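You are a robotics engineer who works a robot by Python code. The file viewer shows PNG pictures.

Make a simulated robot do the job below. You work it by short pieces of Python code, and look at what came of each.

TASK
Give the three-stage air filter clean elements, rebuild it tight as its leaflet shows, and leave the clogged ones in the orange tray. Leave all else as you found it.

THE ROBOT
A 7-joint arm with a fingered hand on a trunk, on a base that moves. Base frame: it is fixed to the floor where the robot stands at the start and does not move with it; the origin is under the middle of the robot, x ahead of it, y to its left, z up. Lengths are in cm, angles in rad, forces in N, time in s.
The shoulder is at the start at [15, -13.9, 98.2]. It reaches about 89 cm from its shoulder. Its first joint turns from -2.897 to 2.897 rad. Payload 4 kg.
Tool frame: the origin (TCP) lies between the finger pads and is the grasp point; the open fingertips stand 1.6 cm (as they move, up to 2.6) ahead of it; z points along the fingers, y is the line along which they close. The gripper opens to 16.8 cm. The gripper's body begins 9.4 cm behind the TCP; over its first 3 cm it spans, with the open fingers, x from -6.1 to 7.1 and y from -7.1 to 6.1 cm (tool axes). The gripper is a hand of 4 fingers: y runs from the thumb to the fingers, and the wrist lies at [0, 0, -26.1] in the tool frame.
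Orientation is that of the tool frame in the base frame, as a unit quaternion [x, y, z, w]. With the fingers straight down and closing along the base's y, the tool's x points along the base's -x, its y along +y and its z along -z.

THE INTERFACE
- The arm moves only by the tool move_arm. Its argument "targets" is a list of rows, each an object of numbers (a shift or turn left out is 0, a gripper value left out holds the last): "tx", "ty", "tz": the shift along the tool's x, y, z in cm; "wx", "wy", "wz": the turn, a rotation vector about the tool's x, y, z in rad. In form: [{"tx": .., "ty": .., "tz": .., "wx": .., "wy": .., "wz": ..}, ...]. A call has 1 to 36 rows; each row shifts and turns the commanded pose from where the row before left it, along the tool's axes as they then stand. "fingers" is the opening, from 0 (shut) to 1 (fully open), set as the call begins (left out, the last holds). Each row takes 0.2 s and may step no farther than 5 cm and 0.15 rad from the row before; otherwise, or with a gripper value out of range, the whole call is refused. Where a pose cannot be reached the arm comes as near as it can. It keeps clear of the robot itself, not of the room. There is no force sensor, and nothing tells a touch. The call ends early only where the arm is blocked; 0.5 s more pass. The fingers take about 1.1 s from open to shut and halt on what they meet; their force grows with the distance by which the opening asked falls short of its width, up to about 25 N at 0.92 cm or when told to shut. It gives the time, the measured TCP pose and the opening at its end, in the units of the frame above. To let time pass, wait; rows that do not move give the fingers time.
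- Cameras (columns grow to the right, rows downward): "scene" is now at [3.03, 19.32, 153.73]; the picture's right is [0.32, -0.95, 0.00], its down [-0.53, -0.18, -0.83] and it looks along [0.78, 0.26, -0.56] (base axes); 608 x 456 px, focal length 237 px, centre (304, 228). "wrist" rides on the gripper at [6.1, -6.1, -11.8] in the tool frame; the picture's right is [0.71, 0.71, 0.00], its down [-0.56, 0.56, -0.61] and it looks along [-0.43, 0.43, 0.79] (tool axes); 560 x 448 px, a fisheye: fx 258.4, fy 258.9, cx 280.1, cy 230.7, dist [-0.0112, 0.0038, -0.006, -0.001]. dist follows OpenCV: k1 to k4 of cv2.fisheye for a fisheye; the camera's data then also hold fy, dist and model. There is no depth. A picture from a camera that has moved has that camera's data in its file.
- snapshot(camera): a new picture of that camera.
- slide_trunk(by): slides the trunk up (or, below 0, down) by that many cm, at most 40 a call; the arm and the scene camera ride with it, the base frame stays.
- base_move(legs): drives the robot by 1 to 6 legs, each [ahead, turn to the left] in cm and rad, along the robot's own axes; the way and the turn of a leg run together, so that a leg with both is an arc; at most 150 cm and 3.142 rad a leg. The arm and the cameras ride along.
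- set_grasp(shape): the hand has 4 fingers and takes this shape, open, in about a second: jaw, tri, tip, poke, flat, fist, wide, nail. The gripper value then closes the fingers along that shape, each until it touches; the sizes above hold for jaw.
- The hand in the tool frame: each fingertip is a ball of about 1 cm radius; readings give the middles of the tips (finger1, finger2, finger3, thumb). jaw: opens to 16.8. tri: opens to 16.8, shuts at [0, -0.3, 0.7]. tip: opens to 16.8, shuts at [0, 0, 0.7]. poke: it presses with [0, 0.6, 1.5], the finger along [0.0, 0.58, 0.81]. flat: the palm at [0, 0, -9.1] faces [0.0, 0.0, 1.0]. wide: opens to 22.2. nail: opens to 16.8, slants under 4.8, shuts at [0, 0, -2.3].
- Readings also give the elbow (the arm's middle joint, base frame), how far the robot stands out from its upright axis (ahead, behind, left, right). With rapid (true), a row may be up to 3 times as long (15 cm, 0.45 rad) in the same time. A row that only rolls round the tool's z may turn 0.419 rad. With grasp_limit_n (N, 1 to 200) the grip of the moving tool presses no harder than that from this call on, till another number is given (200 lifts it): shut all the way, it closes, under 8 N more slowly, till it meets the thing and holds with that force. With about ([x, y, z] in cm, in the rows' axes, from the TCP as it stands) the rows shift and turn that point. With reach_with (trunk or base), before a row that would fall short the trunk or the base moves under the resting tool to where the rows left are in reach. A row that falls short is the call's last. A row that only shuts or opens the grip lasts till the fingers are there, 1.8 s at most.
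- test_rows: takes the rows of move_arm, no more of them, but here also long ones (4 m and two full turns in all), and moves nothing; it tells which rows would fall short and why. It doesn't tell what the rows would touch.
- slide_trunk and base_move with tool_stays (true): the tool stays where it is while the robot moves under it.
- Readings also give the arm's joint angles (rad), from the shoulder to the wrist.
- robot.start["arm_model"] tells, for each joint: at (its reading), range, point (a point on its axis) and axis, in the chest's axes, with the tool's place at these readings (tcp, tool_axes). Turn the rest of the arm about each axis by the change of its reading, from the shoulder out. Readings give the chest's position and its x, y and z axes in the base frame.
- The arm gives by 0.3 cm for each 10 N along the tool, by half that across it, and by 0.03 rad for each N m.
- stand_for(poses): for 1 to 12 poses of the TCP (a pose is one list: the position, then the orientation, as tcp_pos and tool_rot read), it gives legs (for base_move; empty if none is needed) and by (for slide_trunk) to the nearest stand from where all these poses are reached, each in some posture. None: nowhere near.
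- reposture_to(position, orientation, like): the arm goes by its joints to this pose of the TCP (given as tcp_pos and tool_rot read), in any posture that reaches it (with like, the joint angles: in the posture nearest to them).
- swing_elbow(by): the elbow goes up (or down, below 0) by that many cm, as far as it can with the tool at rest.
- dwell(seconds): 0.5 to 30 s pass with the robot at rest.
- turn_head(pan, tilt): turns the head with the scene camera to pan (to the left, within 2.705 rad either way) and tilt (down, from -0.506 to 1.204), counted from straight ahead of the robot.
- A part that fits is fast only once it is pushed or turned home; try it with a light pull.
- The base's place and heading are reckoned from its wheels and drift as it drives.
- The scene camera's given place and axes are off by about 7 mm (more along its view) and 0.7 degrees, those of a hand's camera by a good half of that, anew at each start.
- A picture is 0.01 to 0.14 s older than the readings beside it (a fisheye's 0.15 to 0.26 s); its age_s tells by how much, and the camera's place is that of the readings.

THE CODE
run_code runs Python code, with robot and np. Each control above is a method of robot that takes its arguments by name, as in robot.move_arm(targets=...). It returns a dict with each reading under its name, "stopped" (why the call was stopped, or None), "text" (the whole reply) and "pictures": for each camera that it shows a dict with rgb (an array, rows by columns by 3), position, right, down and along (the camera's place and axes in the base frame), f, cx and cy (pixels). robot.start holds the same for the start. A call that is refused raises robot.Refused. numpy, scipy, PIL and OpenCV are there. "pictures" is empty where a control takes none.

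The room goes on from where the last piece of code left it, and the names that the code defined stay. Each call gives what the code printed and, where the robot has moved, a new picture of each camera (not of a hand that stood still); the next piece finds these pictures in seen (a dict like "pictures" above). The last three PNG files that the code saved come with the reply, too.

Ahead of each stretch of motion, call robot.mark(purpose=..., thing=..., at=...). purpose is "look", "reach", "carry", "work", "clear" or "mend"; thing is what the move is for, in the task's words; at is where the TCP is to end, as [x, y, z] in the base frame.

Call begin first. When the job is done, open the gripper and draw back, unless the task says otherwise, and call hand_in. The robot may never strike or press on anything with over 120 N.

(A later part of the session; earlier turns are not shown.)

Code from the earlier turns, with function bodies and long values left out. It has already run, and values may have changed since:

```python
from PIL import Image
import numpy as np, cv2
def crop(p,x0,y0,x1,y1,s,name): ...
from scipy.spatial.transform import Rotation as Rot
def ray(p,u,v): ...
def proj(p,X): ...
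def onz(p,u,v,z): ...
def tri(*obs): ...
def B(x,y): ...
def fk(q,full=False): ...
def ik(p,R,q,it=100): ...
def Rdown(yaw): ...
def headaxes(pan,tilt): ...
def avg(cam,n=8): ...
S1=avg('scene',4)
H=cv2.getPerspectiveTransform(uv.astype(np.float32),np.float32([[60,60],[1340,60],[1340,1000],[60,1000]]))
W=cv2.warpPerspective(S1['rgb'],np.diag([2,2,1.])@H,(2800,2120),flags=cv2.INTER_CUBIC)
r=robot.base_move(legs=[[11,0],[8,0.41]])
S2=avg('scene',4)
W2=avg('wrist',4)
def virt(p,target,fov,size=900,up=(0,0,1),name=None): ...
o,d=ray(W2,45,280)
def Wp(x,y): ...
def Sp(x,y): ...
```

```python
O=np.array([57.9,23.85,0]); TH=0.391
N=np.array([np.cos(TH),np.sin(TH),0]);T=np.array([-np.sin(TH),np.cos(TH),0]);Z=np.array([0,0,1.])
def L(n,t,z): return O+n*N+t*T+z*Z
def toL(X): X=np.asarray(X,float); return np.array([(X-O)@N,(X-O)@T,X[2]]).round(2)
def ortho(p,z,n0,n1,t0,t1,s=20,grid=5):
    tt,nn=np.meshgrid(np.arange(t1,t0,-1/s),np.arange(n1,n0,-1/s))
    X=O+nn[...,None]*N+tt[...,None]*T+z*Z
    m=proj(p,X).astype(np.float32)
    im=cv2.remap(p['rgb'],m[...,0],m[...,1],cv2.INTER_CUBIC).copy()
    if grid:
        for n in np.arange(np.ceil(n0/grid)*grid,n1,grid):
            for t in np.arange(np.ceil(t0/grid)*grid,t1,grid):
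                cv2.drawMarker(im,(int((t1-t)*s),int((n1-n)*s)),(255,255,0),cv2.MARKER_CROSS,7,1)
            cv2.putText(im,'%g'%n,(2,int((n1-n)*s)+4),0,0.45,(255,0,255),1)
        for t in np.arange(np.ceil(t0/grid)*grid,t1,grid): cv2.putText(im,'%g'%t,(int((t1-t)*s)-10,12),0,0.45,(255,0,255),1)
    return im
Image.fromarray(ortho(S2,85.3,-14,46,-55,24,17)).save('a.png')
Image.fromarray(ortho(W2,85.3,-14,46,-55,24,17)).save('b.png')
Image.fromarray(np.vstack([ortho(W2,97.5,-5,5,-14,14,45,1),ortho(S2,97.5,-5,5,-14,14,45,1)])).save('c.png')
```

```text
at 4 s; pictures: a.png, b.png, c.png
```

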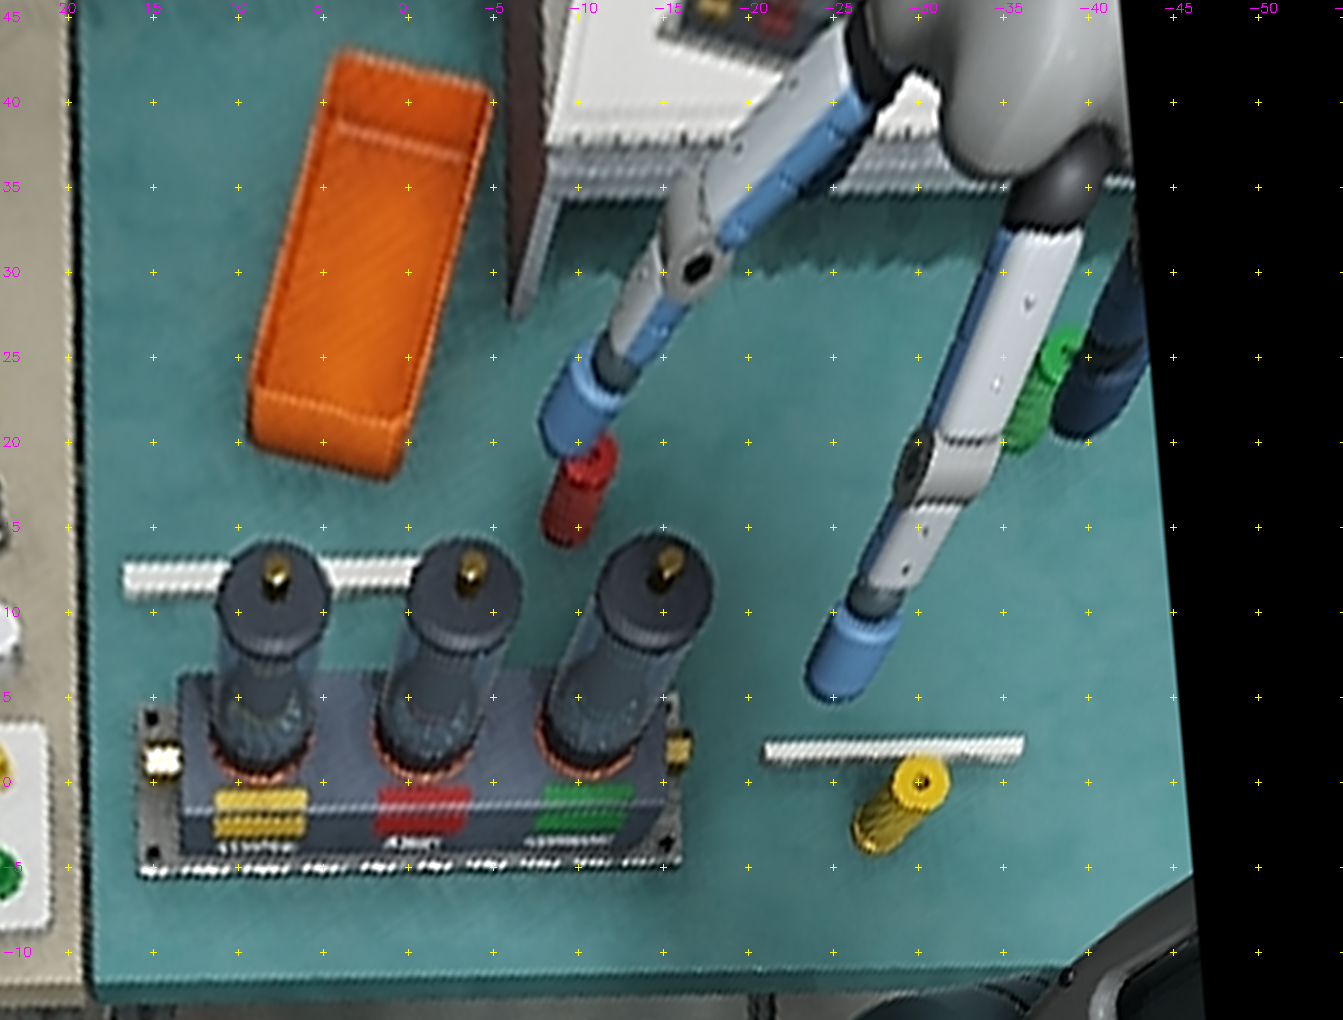

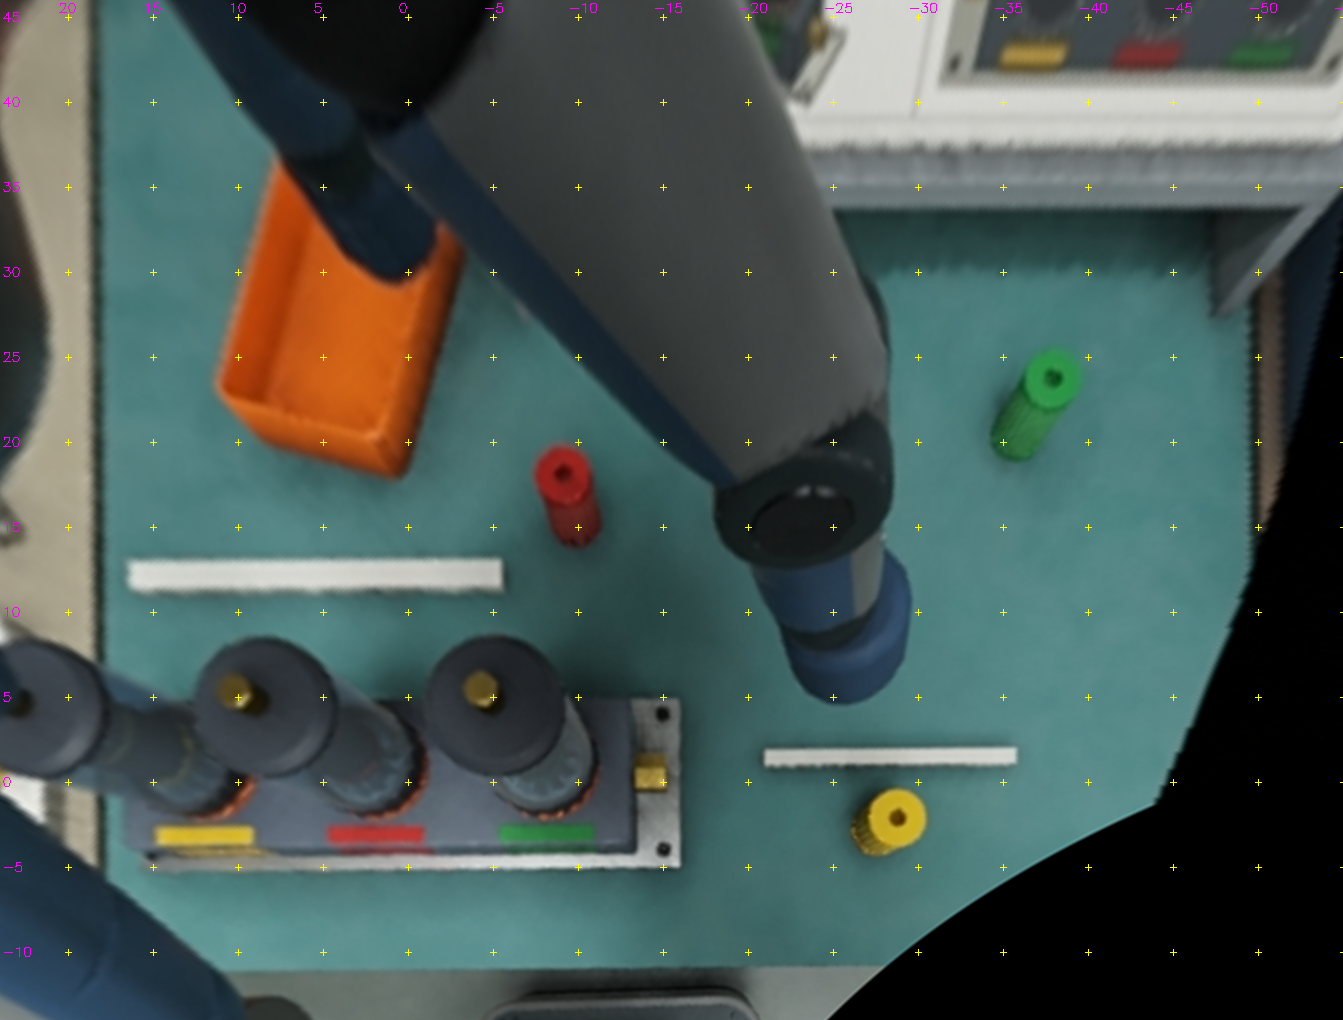

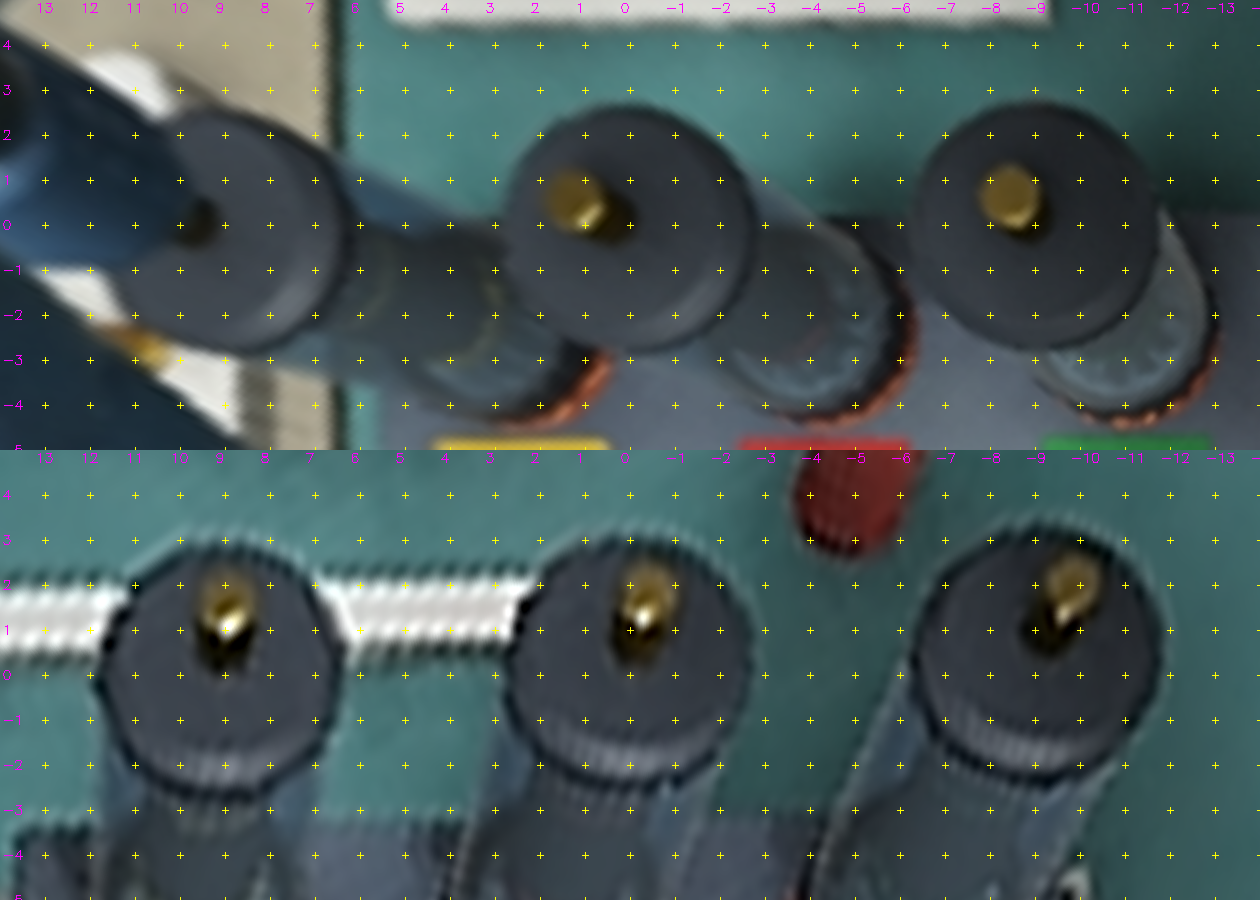

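```python
def pose(r): return np.array(r['tcp_pos'],float),Rot.from_quat(r['tool_rot']).as_matrix()
cmd=list(pose(r)); last=r
YAW=TH-np.pi/4
def plan(wps,R1=None,v=18.,vend=5.,acc=35.,rad=4.,rot_by=0.8,start=None,slow=None):
    p0,R0=start if start is not None else cmd
    R1=R0 if R1 is None else R1
    pts=[np.array(p0,float)]+[np.array(w,float) for w in wps]
    path=[pts[0]]
    for i in range(1,len(pts)-1):
        a,b,c=pts[i-1:i+2]; la,lc=np.linalg.norm(b-a),np.linalg.norm(c-b)
        ri=rad[i-1] if hasattr(rad,'__len__') else rad
        da=min(ri,la*(0.5 if i>1 else 0.9)); dc=min(ri,lc*(0.5 if i<len(pts)-2 else 0.9))
        A=b+(a-b)/max(la,1e-9)*da; C=b+(c-b)/max(lc,1e-9)*dc
        for s in np.linspace(0,1,15): path.append((1-s)**2*A+2*s*(1-s)*b+s*s*C)
    path.append(pts[-1]); path=np.array(path)
    S=np.r_[0,np.cumsum(np.linalg.norm(np.diff(path,axis=0),axis=1))]; Ltot=S[-1]
    rv=Rot.from_matrix(R0.T@R1).as_rotvec(); ang=np.linalg.norm(rv)
    s=np.linspace(0,Ltot,400)
    vv=np.minimum(v,np.minimum(np.sqrt(vend**2+2*acc*s),np.sqrt(vend**2+2*acc*(Ltot-s))))
    if slow:  # (length at start, length at end, speed)
        vv=np.minimum(vv,np.sqrt(slow[2]**2+2*acc*np.maximum(0,s-slow[0])) if slow[0]>0 else 1e9)
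        vv=np.minimum(vv,np.sqrt(slow[2]**2+2*acc*np.maximum(0,Ltot-slow[1]-s)) if slow[1]>0 else 1e9)
    tt=np.r_[0,np.cumsum(np.diff(s)/vv[1:])]
    n=max(1,int(np.ceil(tt[-1]/0.2)))
    r0,r1=rot_by if hasattr(rot_by,'__len__') else (0,rot_by)
    while True:
        sk=np.interp(np.linspace(0,tt[-1],n+1),tt,s)
        fr=np.clip((np.linspace(0,1,n+1)-r0)/(r1-r0),0,1)
        if np.max(np.diff(fr))*ang<0.145 and np.max(np.diff(sk))<4.9: break
        n+=1
    return [(np.array([np.interp(x,S,path[:,k]) for k in range(3)]),R0@Rot.from_rotvec(rv*f).as_matrix()) for x,f in zip(sk[1:],fr[1:])]
def torows(ps,start=None):
    p,R=start if start is not None else cmd; rows=[]
    for q,Q in ps:
        t=R.T@(q-p); w=Rot.from_matrix(R.T@Q).as_rotvec()
        rows.append(dict(zip(('tx','ty','tz','wx','wy','wz'),[round(float(x),5) for x in np.r_[t,w]]))); p,R=q,Q
    return rows
def tipsL(r):
    p,R=pose(r); return np.array([toL(p+R@np.array(f)) for f in r['fingertips']])
def show(r):
    p,R=pose(r); e=Rot.from_matrix(R@cmd[1].T).as_rotvec()
    print('t',r['clock'],'stop',r['stopped'],'| tcpL',toL(p),'err',(toL(p)-toL(cmd[0])).round(2),'rot err',np.array([e@N,e@T,e[2]]).round(3),'w',r['grip_width'],'q',np.round(r['joint angles'],2),'trunk',r['trunk travel left (down, up)'][1])
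def run(ps,fingers=None,quiet=False,**kw):
    global last
    rows=torows(ps)
    if fingers is not None: kw['fingers']=float(fingers)
    r=robot.move_arm(targets=rows,**kw)
    cmd[0],cmd[1]=ps[-1]; last=r
    if not quiet or r['stopped']: show(r)
    if r['stopped']: print(r['text'])
    return r
def go(wps,R1=None,fingers=None,lim=None,**kw):
    ex={} if lim is None else {'grasp_limit_n':lim}
    return run(plan(wps,R1,**kw),fingers,**ex)
def grip(f,lim=None):
    ex={} if lim is None else {'grasp_limit_n':lim}
    return run([(cmd[0],cmd[1])],f,**ex)
RW=Rdown(YAW)
ps=plan([L(0,-9,103),L(0,-9,96.1)],RW,v=10,rot_by=0.65,rad=3)
print(len(ps)); print(robot.test_rows(targets=torows(ps))['text'])
import inspect; print(inspect.signature(robot.move_arm))
```

```text
9
every row is in reach
fingertips at the last pose, as now bent (base frame): [[52.8, 19.1, 95.5], [65.0, 24.1, 95.5], [70.0, 12.0, 95.5], [57.8, 7.0, 95.5]]
(**given)
at 4 s; pictures: scene, wrist
```

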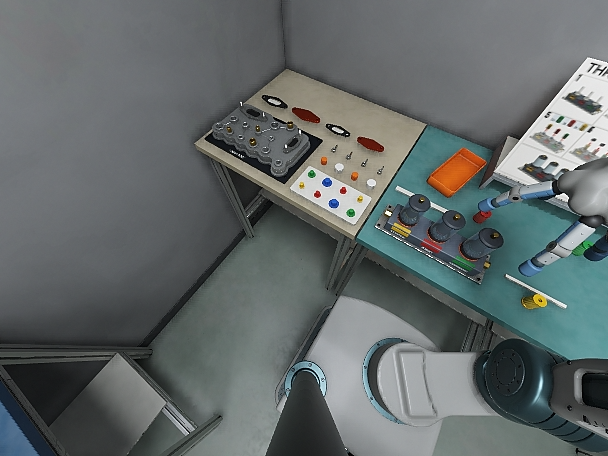

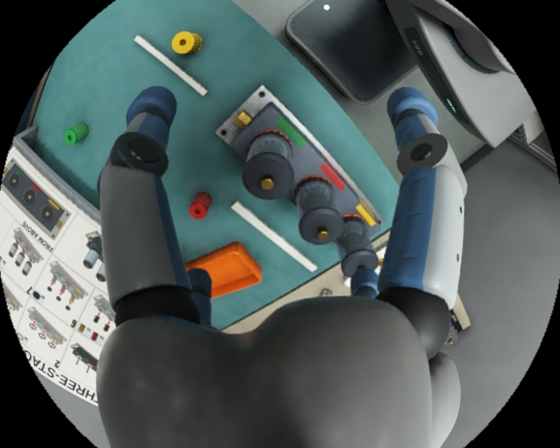

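```python
robot.mark(purpose='reach',thing='bowl of the green (carbon) stage',at=L(0,-9,96.1).tolist())
r=run(ps,0.5)
print(r['fingertips'])
def look(n=3,sc=(380,170,560,320),wc=(130,60,430,340)):
    S=avg('scene',n);W=avg('wrist',n)
    crop(S,*sc,1100/(sc[2]-sc[0]),'a.png'); crop(W,*wc,1100/(wc[2]-wc[0]),'b.png')
    return S,W
S3,W3=look()
```

```text
t 6.2 stop None | tcpL [ 0.11 -8.96 96.07] err [ 0.11  0.04 -0.03] rot err [ 0.001 -0.003 -0.   ] w 8.42 q [ 0.55 -0.72 -0.24  2.3  -0.    1.07 -0.58] trunk 4.4
[[5.21, -0.01, 0.66], [0.0, 5.25, 0.72], [-5.23, -0.01, 0.73], [-0.03, -5.13, 0.64]]
at 6 s; pictures: scene, wrist, a.png, b.png
```

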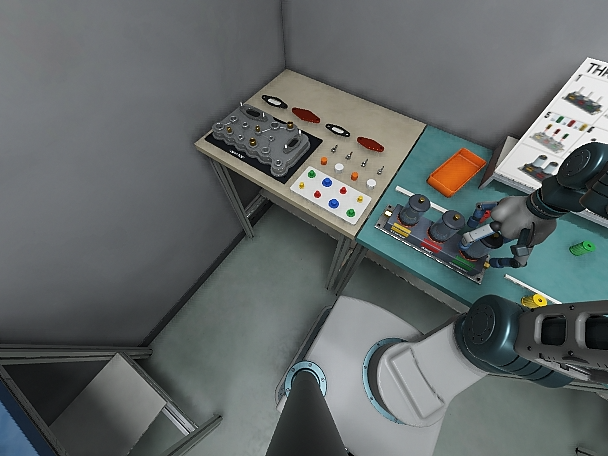

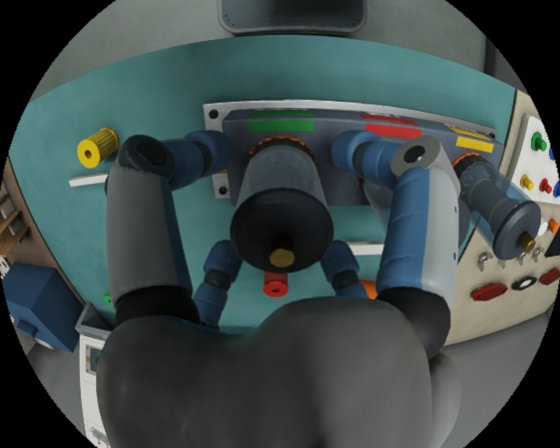

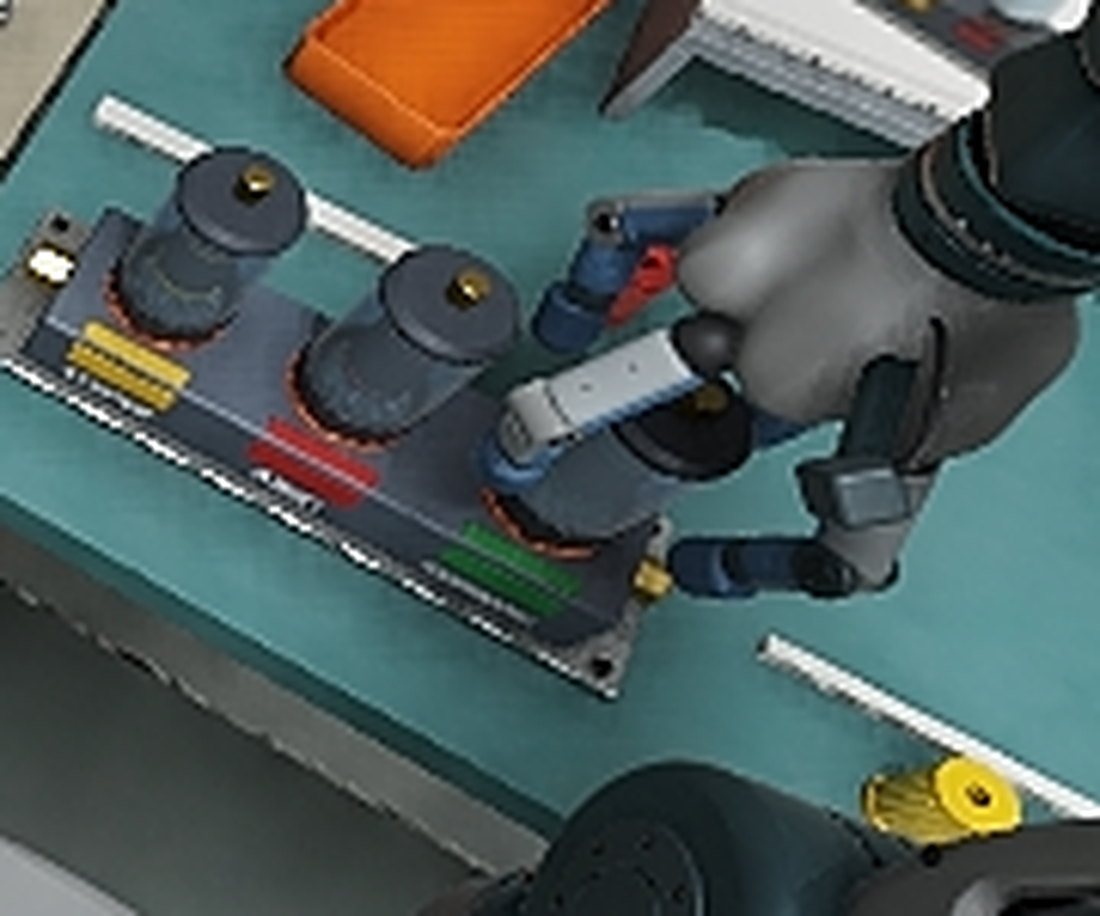

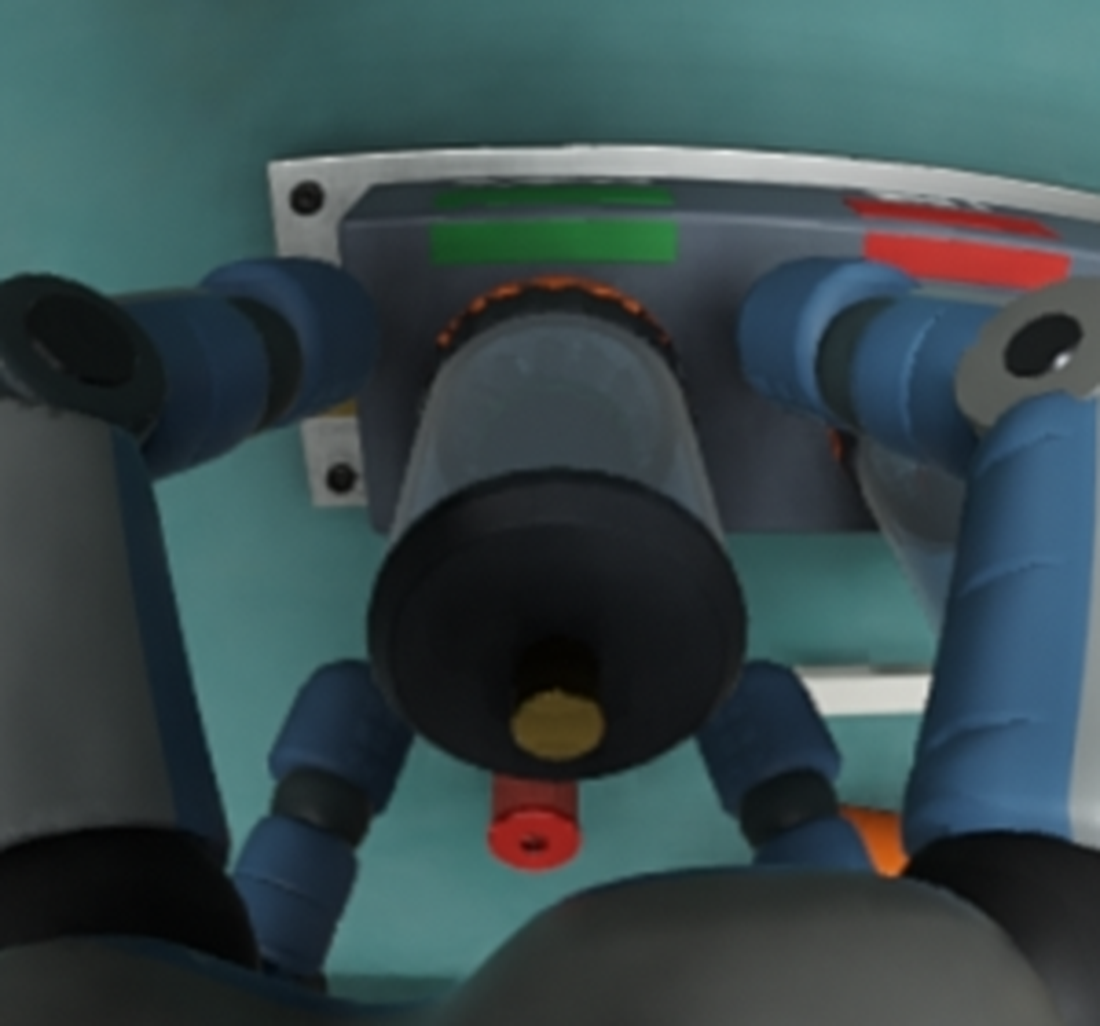

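```python
def centre(r):
    f=np.array(r['fingertips']); A=np.c_[2*f[:,:2],np.ones(4)]; b=(f[:,:2]**2).sum(1)
    s=np.linalg.lstsq(A,b,rcond=None)[0]; rad=np.sqrt(s[2]+s[0]**2+s[1]**2)
    p,R=pose(r); c=np.array([s[0],s[1],f[:,2].mean()])
    print('tips',f.tolist(),'centre tool',c.round(2),'L',toL(p+R@c),'r',round(rad-1,2))
    return c
r=grip(0.0)
centre(r)
S4,W4=look()
```

```text
t 7.9 stop None | tcpL [ 0.1  -8.99 96.08] err [ 0.1   0.01 -0.02] rot err [ 0.002 -0.004 -0.   ] w 4.99 q [ 0.55 -0.72 -0.24  2.31  0.    1.07 -0.58] trunk 4.4
tips [[3.54, -0.03, 0.75], [0.02, 3.39, 0.63], [-3.32, 0.0, 0.68], [-0.01, -3.43, 0.62]] centre tool [ 0.11 -0.02  0.67] L [ 1.000e-02 -8.920e+00  9.541e+01] r 2.42
at 8 s; pictures: scene, wrist, a.png, b.png
```

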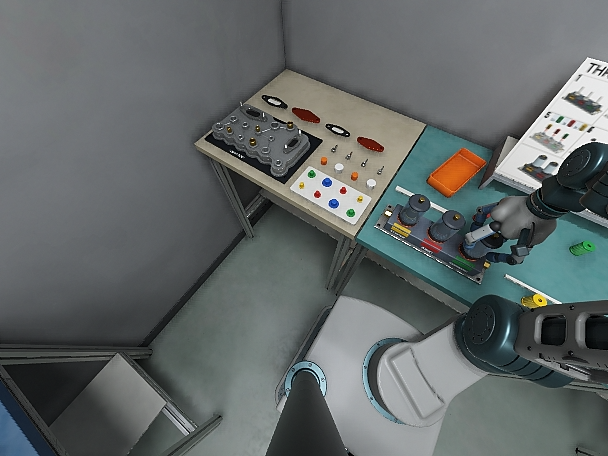

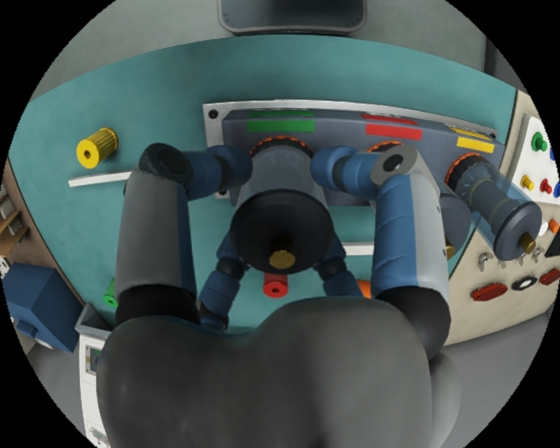

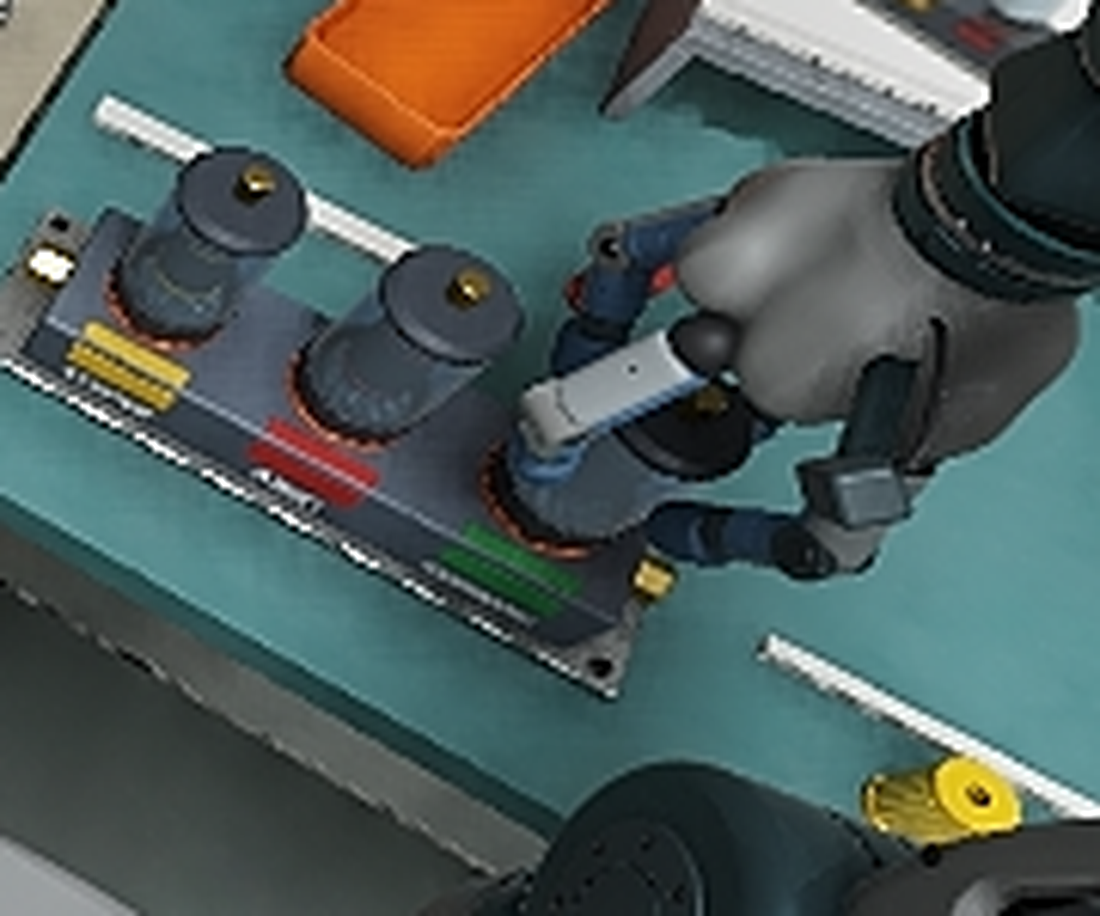

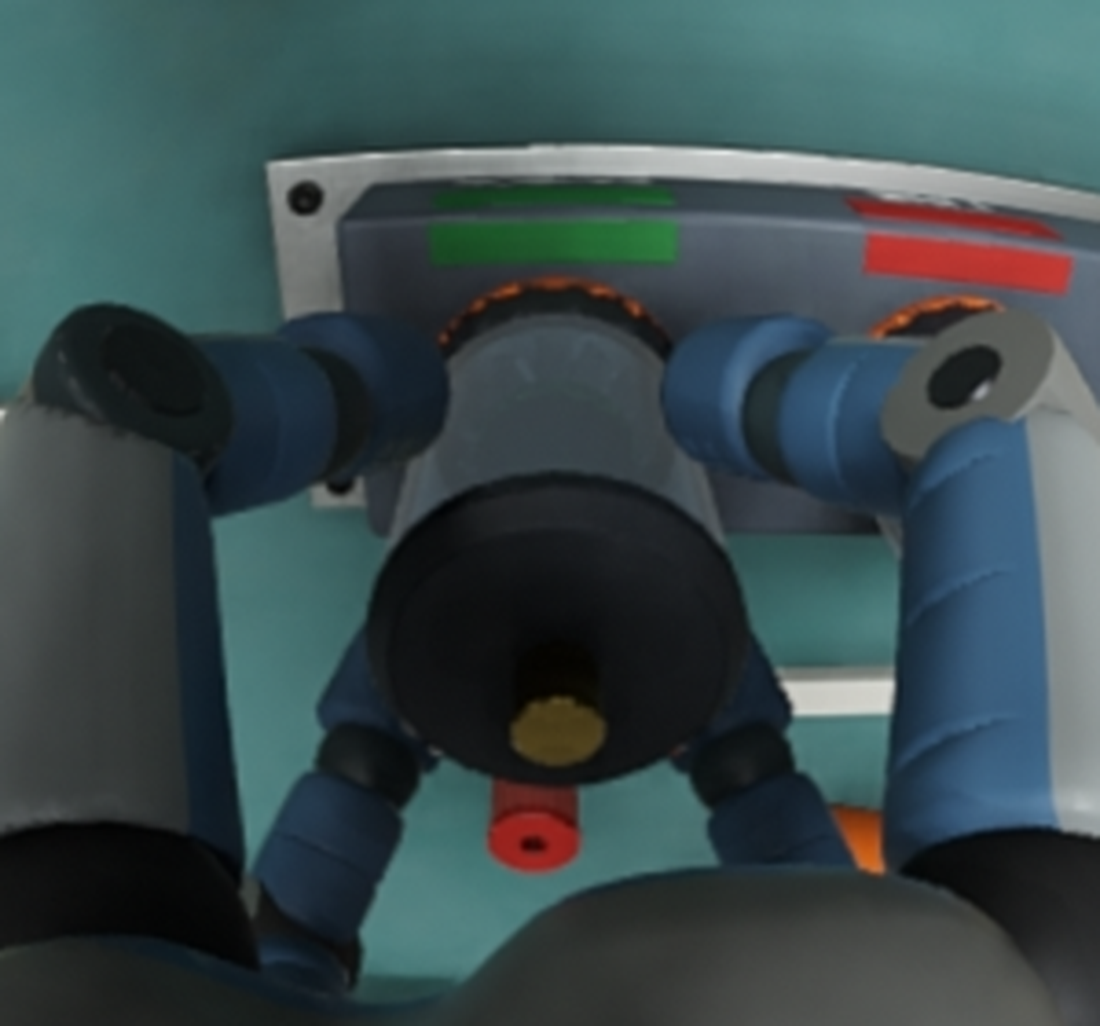

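```python
robot.mark(purpose='work',thing='bowl of the green (carbon) stage',at=L(0,-9,97.1).tolist())
r=go([L(0,-9,97.1)],v=1.5,vend=1.5)
centre(r)
S5,W5=look()
```

```text
t 9.0 stop None | tcpL [ 6.000e-02 -8.970e+00  9.623e+01] err [ 0.06  0.03 -0.87] rot err [ 0.001  0.002 -0.002] w 4.97 q [ 0.55 -0.71 -0.24  2.3  -0.    1.08 -0.58] trunk 4.4
tips [[3.54, -0.03, 0.75], [-0.01, 3.36, 0.62], [-3.19, 0.02, 0.6], [-0.06, -3.45, 0.64]] centre tool [ 0.17 -0.05  0.65] L [-0.1  -8.88 95.58] r 2.39
at 9 s; pictures: scene, wrist, a.png, b.png
```

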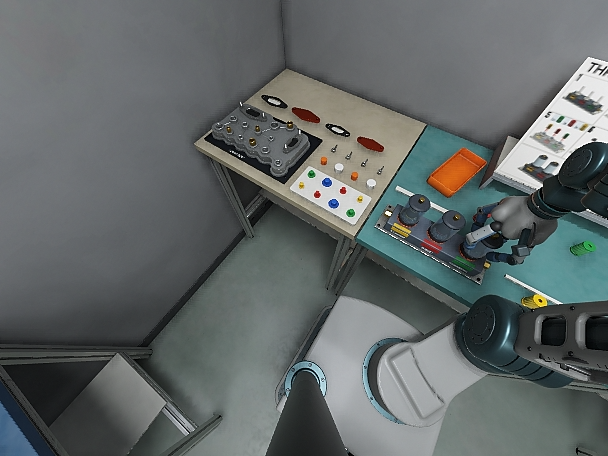

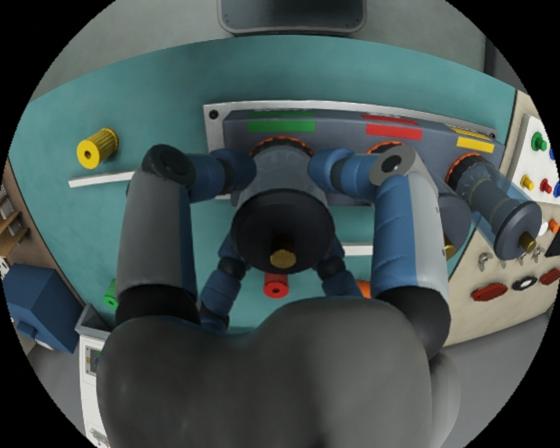

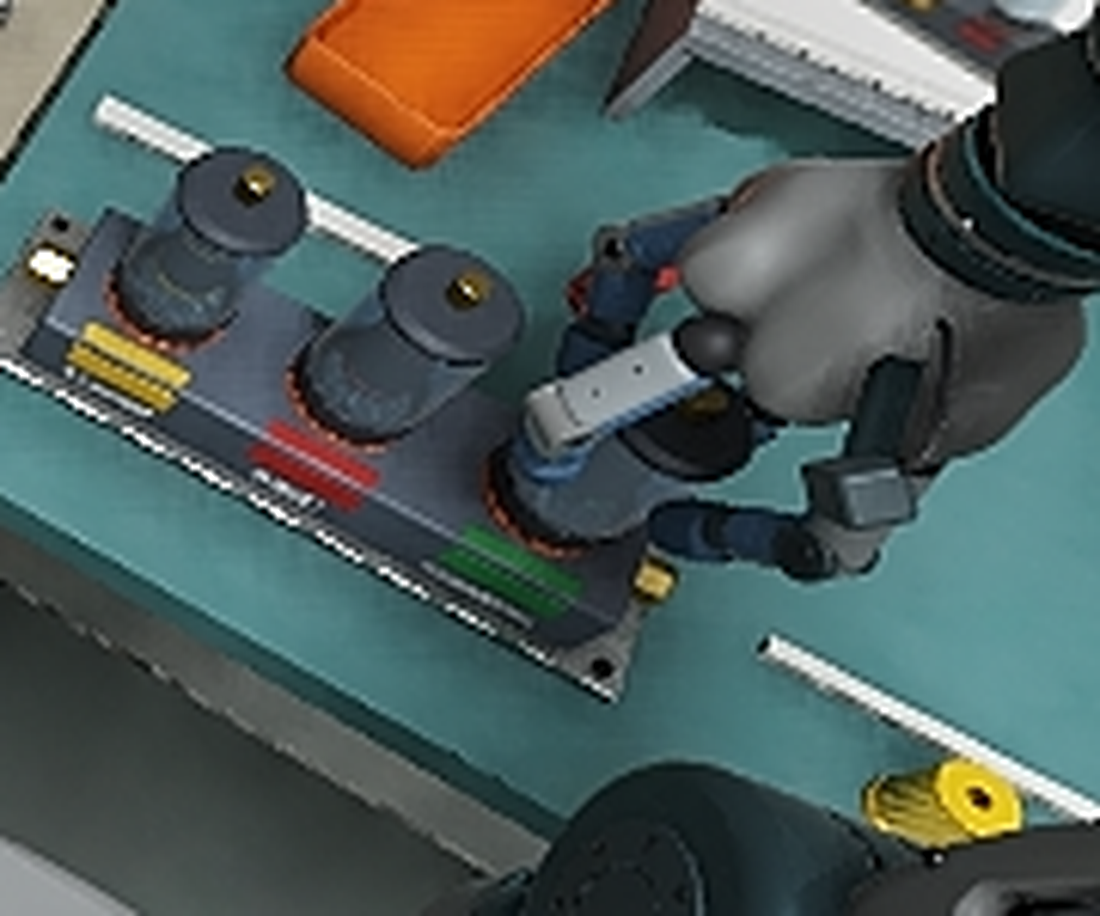

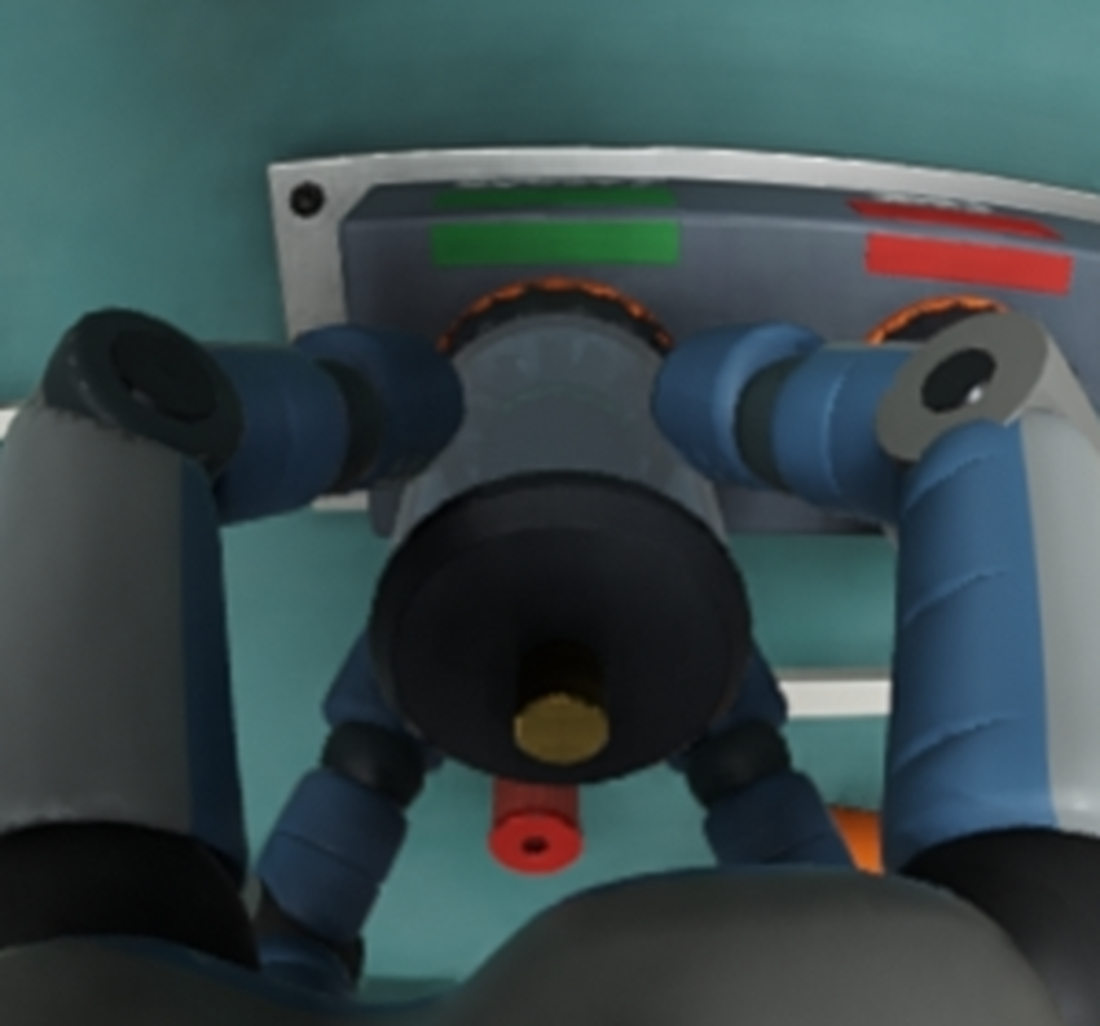

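```python
def toolcam(W,r):
    p,R=pose(r); d=dict(W); d['position']=R.T@(W['position']-p)
    for k in ('right','down','along'): d[k]=R.T@W[k]
    return d
WT=toolcam(W5,last); print({k:np.round(WT[k],3) for k in ('position','right','down','along')})
def planeview(WT,ax,s=60):
    a,z=np.meshgrid(np.arange(0,11,1/s),np.arange(-10,3,1/s))
    X=np.stack([a,0*a,z],-1) if ax=='x' else np.stack([0*a,-a,z],-1)
    m=proj(WT,X).astype(np.float32); im=cv2.remap(WT['rgb'],m[...,0],m[...,1],cv2.INTER_CUBIC)
    im=np.clip(255*(im/255.)**0.7,0,255).astype(np.uint8)
    for i in range(11):
        for j in range(13): cv2.drawMarker(im,(i*s,j*s),(255,255,0),cv2.MARKER_CROSS,7,1)
        cv2.putText(im,str(i),(i*s+2,14),0,0.5,(255,0,255),1)
    for j in range(13): cv2.putText(im,str(j-10),(2,j*s-2),0,0.5,(255,0,255),1)
    return im
Image.fromarray(np.hstack([planeview(WT,'x'),planeview(WT,'y')])).save('a.png')
```

```text
{'position': array([  6.189,  -6.198, -11.895]), 'right': array([ 0.707,  0.708, -0.002]), 'down': array([-0.559,  0.556, -0.615]), 'along': array([-0.434,  0.436,  0.788])}
at 9 s; pictures: a.png
```

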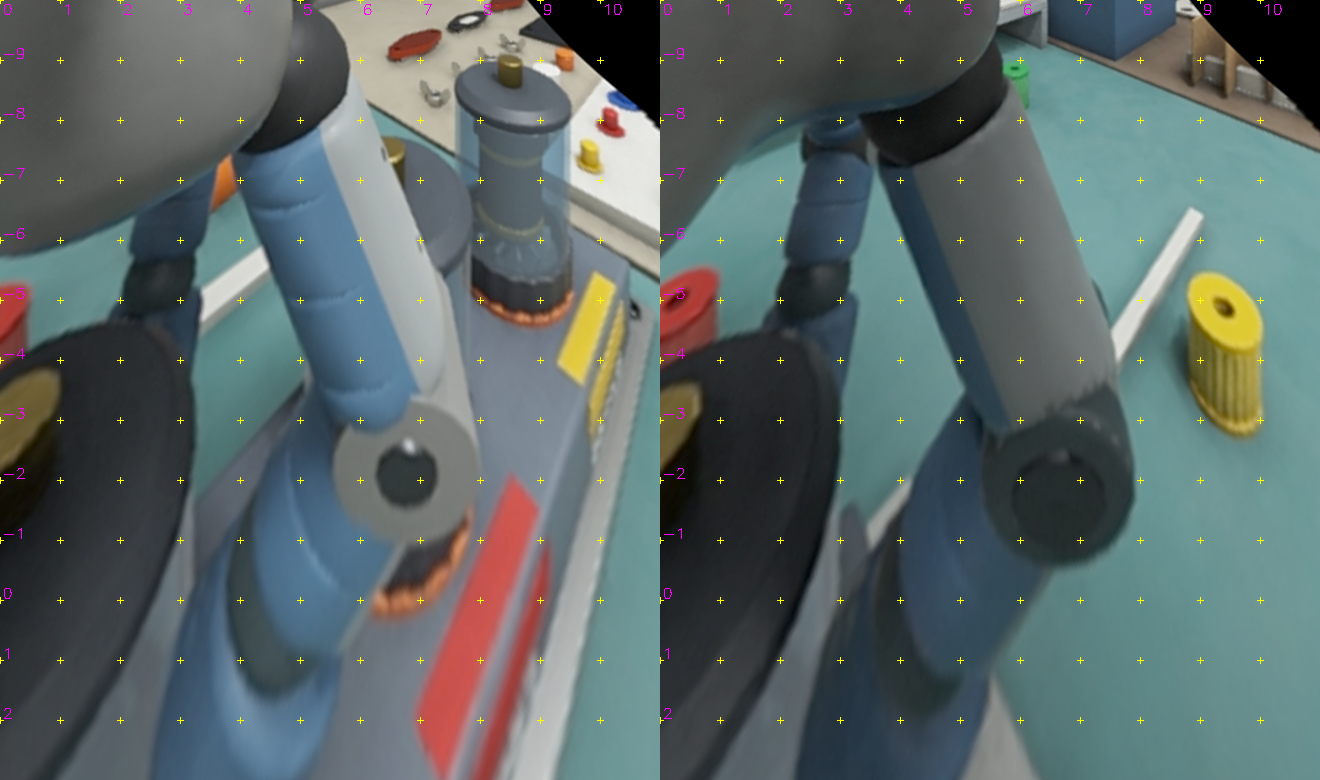

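```python
def yaw_of(R): return np.arctan2(-R[1,0],-R[0,0])
def twist(dyaw,z1,n,c=None,zfirst=False):
    p0,R0=cmd; c=np.zeros(3) if c is None else np.array([c[0],c[1],0.]); C=p0+R0@c; ps=[]
    for k in range(1,n+1):
        R=Rot.from_euler('z',dyaw*k/n).as_matrix()@R0
        p=C-R@c; p[2]=z1 if zfirst else p0[2]+(z1-p0[2])*k/n
        ps.append((p,R))
    return ps
robot.mark(purpose='work',thing='bowl of the green (carbon) stage',at=L(0,-9,96.35).tolist())
r=run(twist(0.5,96.35,5,zfirst=True))
centre(r)
S6,W6=look()
```

```text
t 10.4 stop None | tcpL [ 6.000e-02 -8.910e+00  9.618e+01] err [ 0.06  0.09 -0.17] rot err [-0.    -0.006 -0.002] w 5.02 q [ 0.61 -0.81 -0.22  2.28  0.    1.07 -1.05] trunk 4.4
tips [[3.54, -0.03, 0.75], [-0.01, 3.36, 0.62], [-3.19, 0.02, 0.6], [-0.06, -3.45, 0.64]] centre tool [ 0.17 -0.05  0.65] L [-0.12 -8.91 95.53] r 2.39
at 10 s; pictures: scene, wrist, a.png, b.png
```

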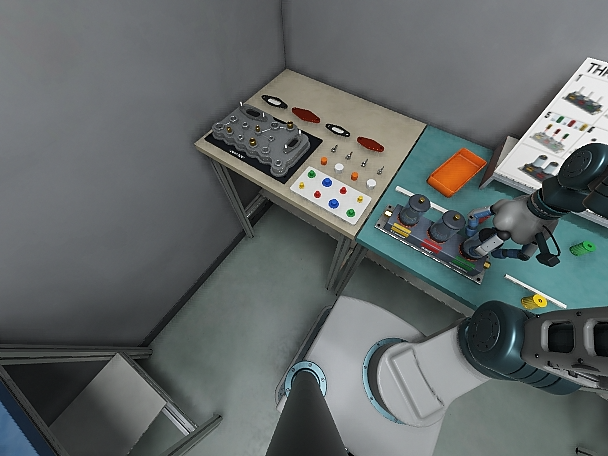

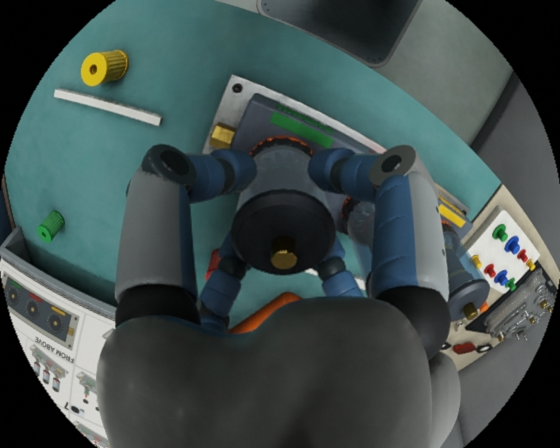

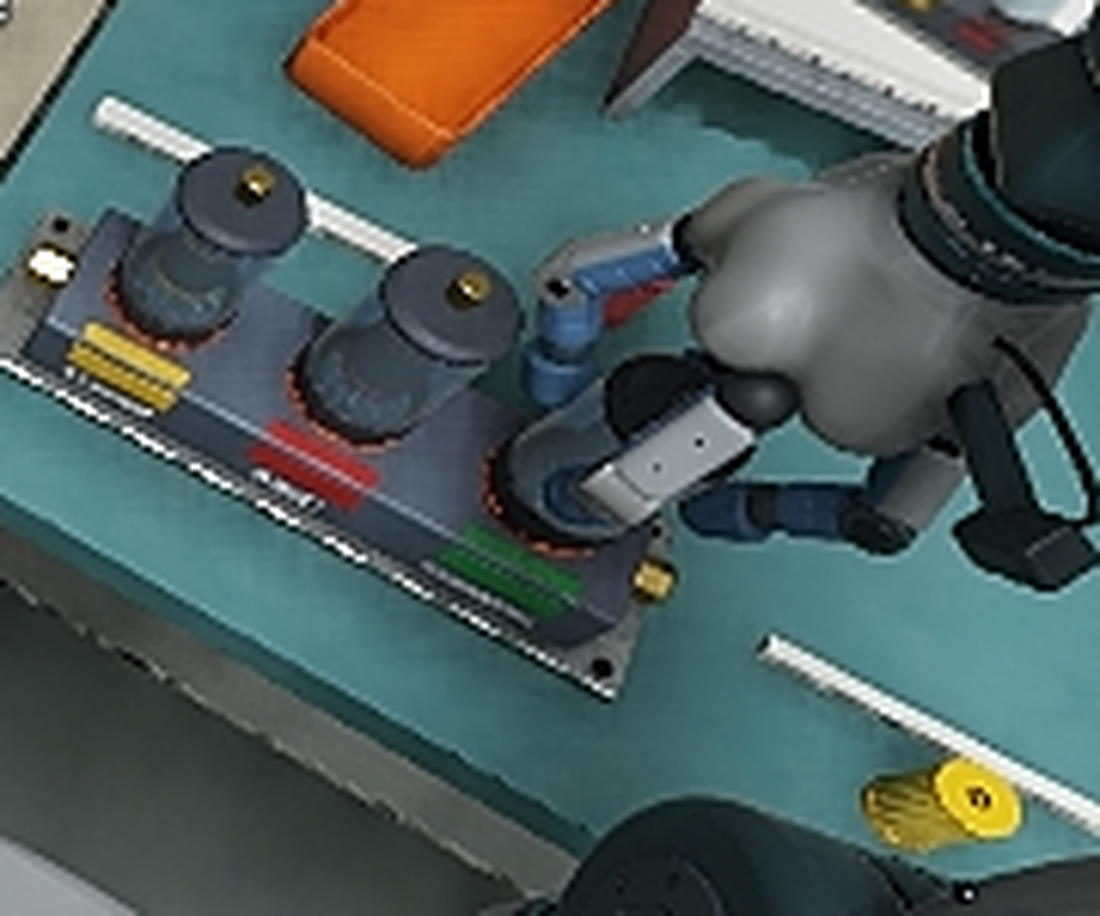

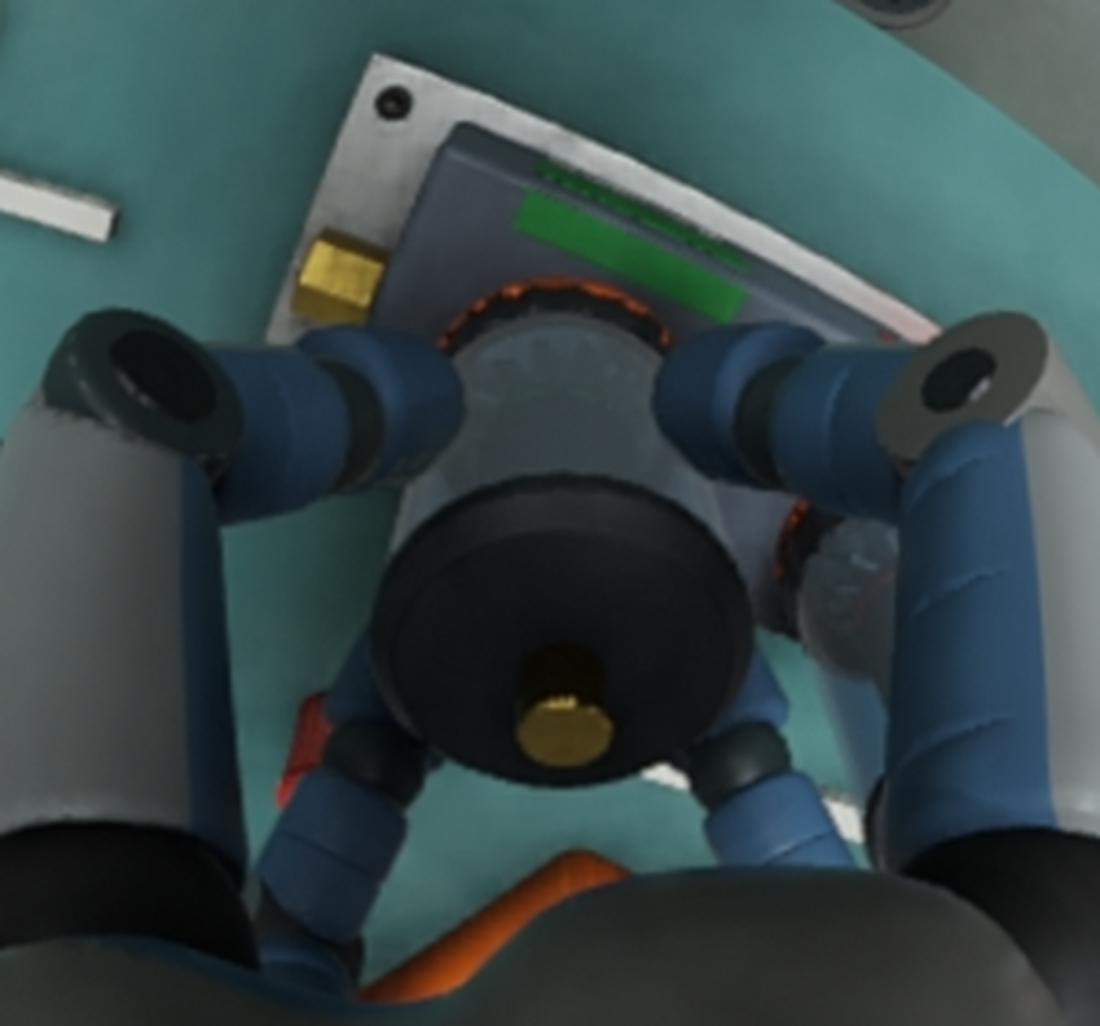

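```python
ST=toolcam(S6,last); print(ST['position'])
def pv(C,ax,off=0,s=50):
    a,z=np.meshgrid(np.arange(-11,11,1/s),np.arange(-8,3,1/s))
    X=np.stack([a,0*a+off,z],-1) if ax=='x' else np.stack([0*a+off,a,z],-1)
    m=proj(C,X).astype(np.float32); im=cv2.remap(C['rgb'],m[...,0],m[...,1],cv2.INTER_CUBIC)
    im=np.clip(255*(im/255.)**0.7,0,255).astype(np.uint8)
    for i in range(22):
        for j in range(11): cv2.drawMarker(im,(i*s,j*s),(255,255,0),cv2.MARKER_CROSS,7,1)
        cv2.putText(im,str(i-11),(i*s+2,14),0,0.5,(255,0,255),1)
    for j in range(11): cv2.putText(im,str(j-8),(2,j*s-2),0,0.5,(255,0,255),1)
    return im
Image.fromarray(np.vstack([pv(ST,'y'),pv(toolcam(W6,last),'y')])).save('a.png')
# better heights from three wrist views + scene
def Wc(W,x,y): return (W,130+x/3.6667-0.5,60+y/3.6667-0.5)
print('knob',toL(tri(Wc(W3,558,724),Wp(669,459),Sp(680,525))[0]))
print('screw',toL(tri(Wc(W3,306,198),Wc(W6,394,103),Wp(655,235))[0]))
print('green label',toL(tri(Wc(W3,677,260),Wc(W6,730,322),(W2,200+610/6-.5,80+403/6-.5))[0]))
print('yellow el top',toL(tri((W3,88,154),(W6,94,69),Wp(457,105))[0]))
print('red el top',toL(tri(Wc(W3,534,842),Wp(494,528),Sp(632,420))[0]))
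```

```text
[ 49.51949287   9.46607659 -53.71687928]
knob [ 1.000e-02 -8.940e+00  9.925e+01]
screw [ -3.8  -15.13  84.81]
green label [-3.16 -6.31 88.19]
yellow el top [ -2.31 -27.8   88.25]
red el top [15.84 -9.7  88.28]
at 10 s; pictures: a.png
```

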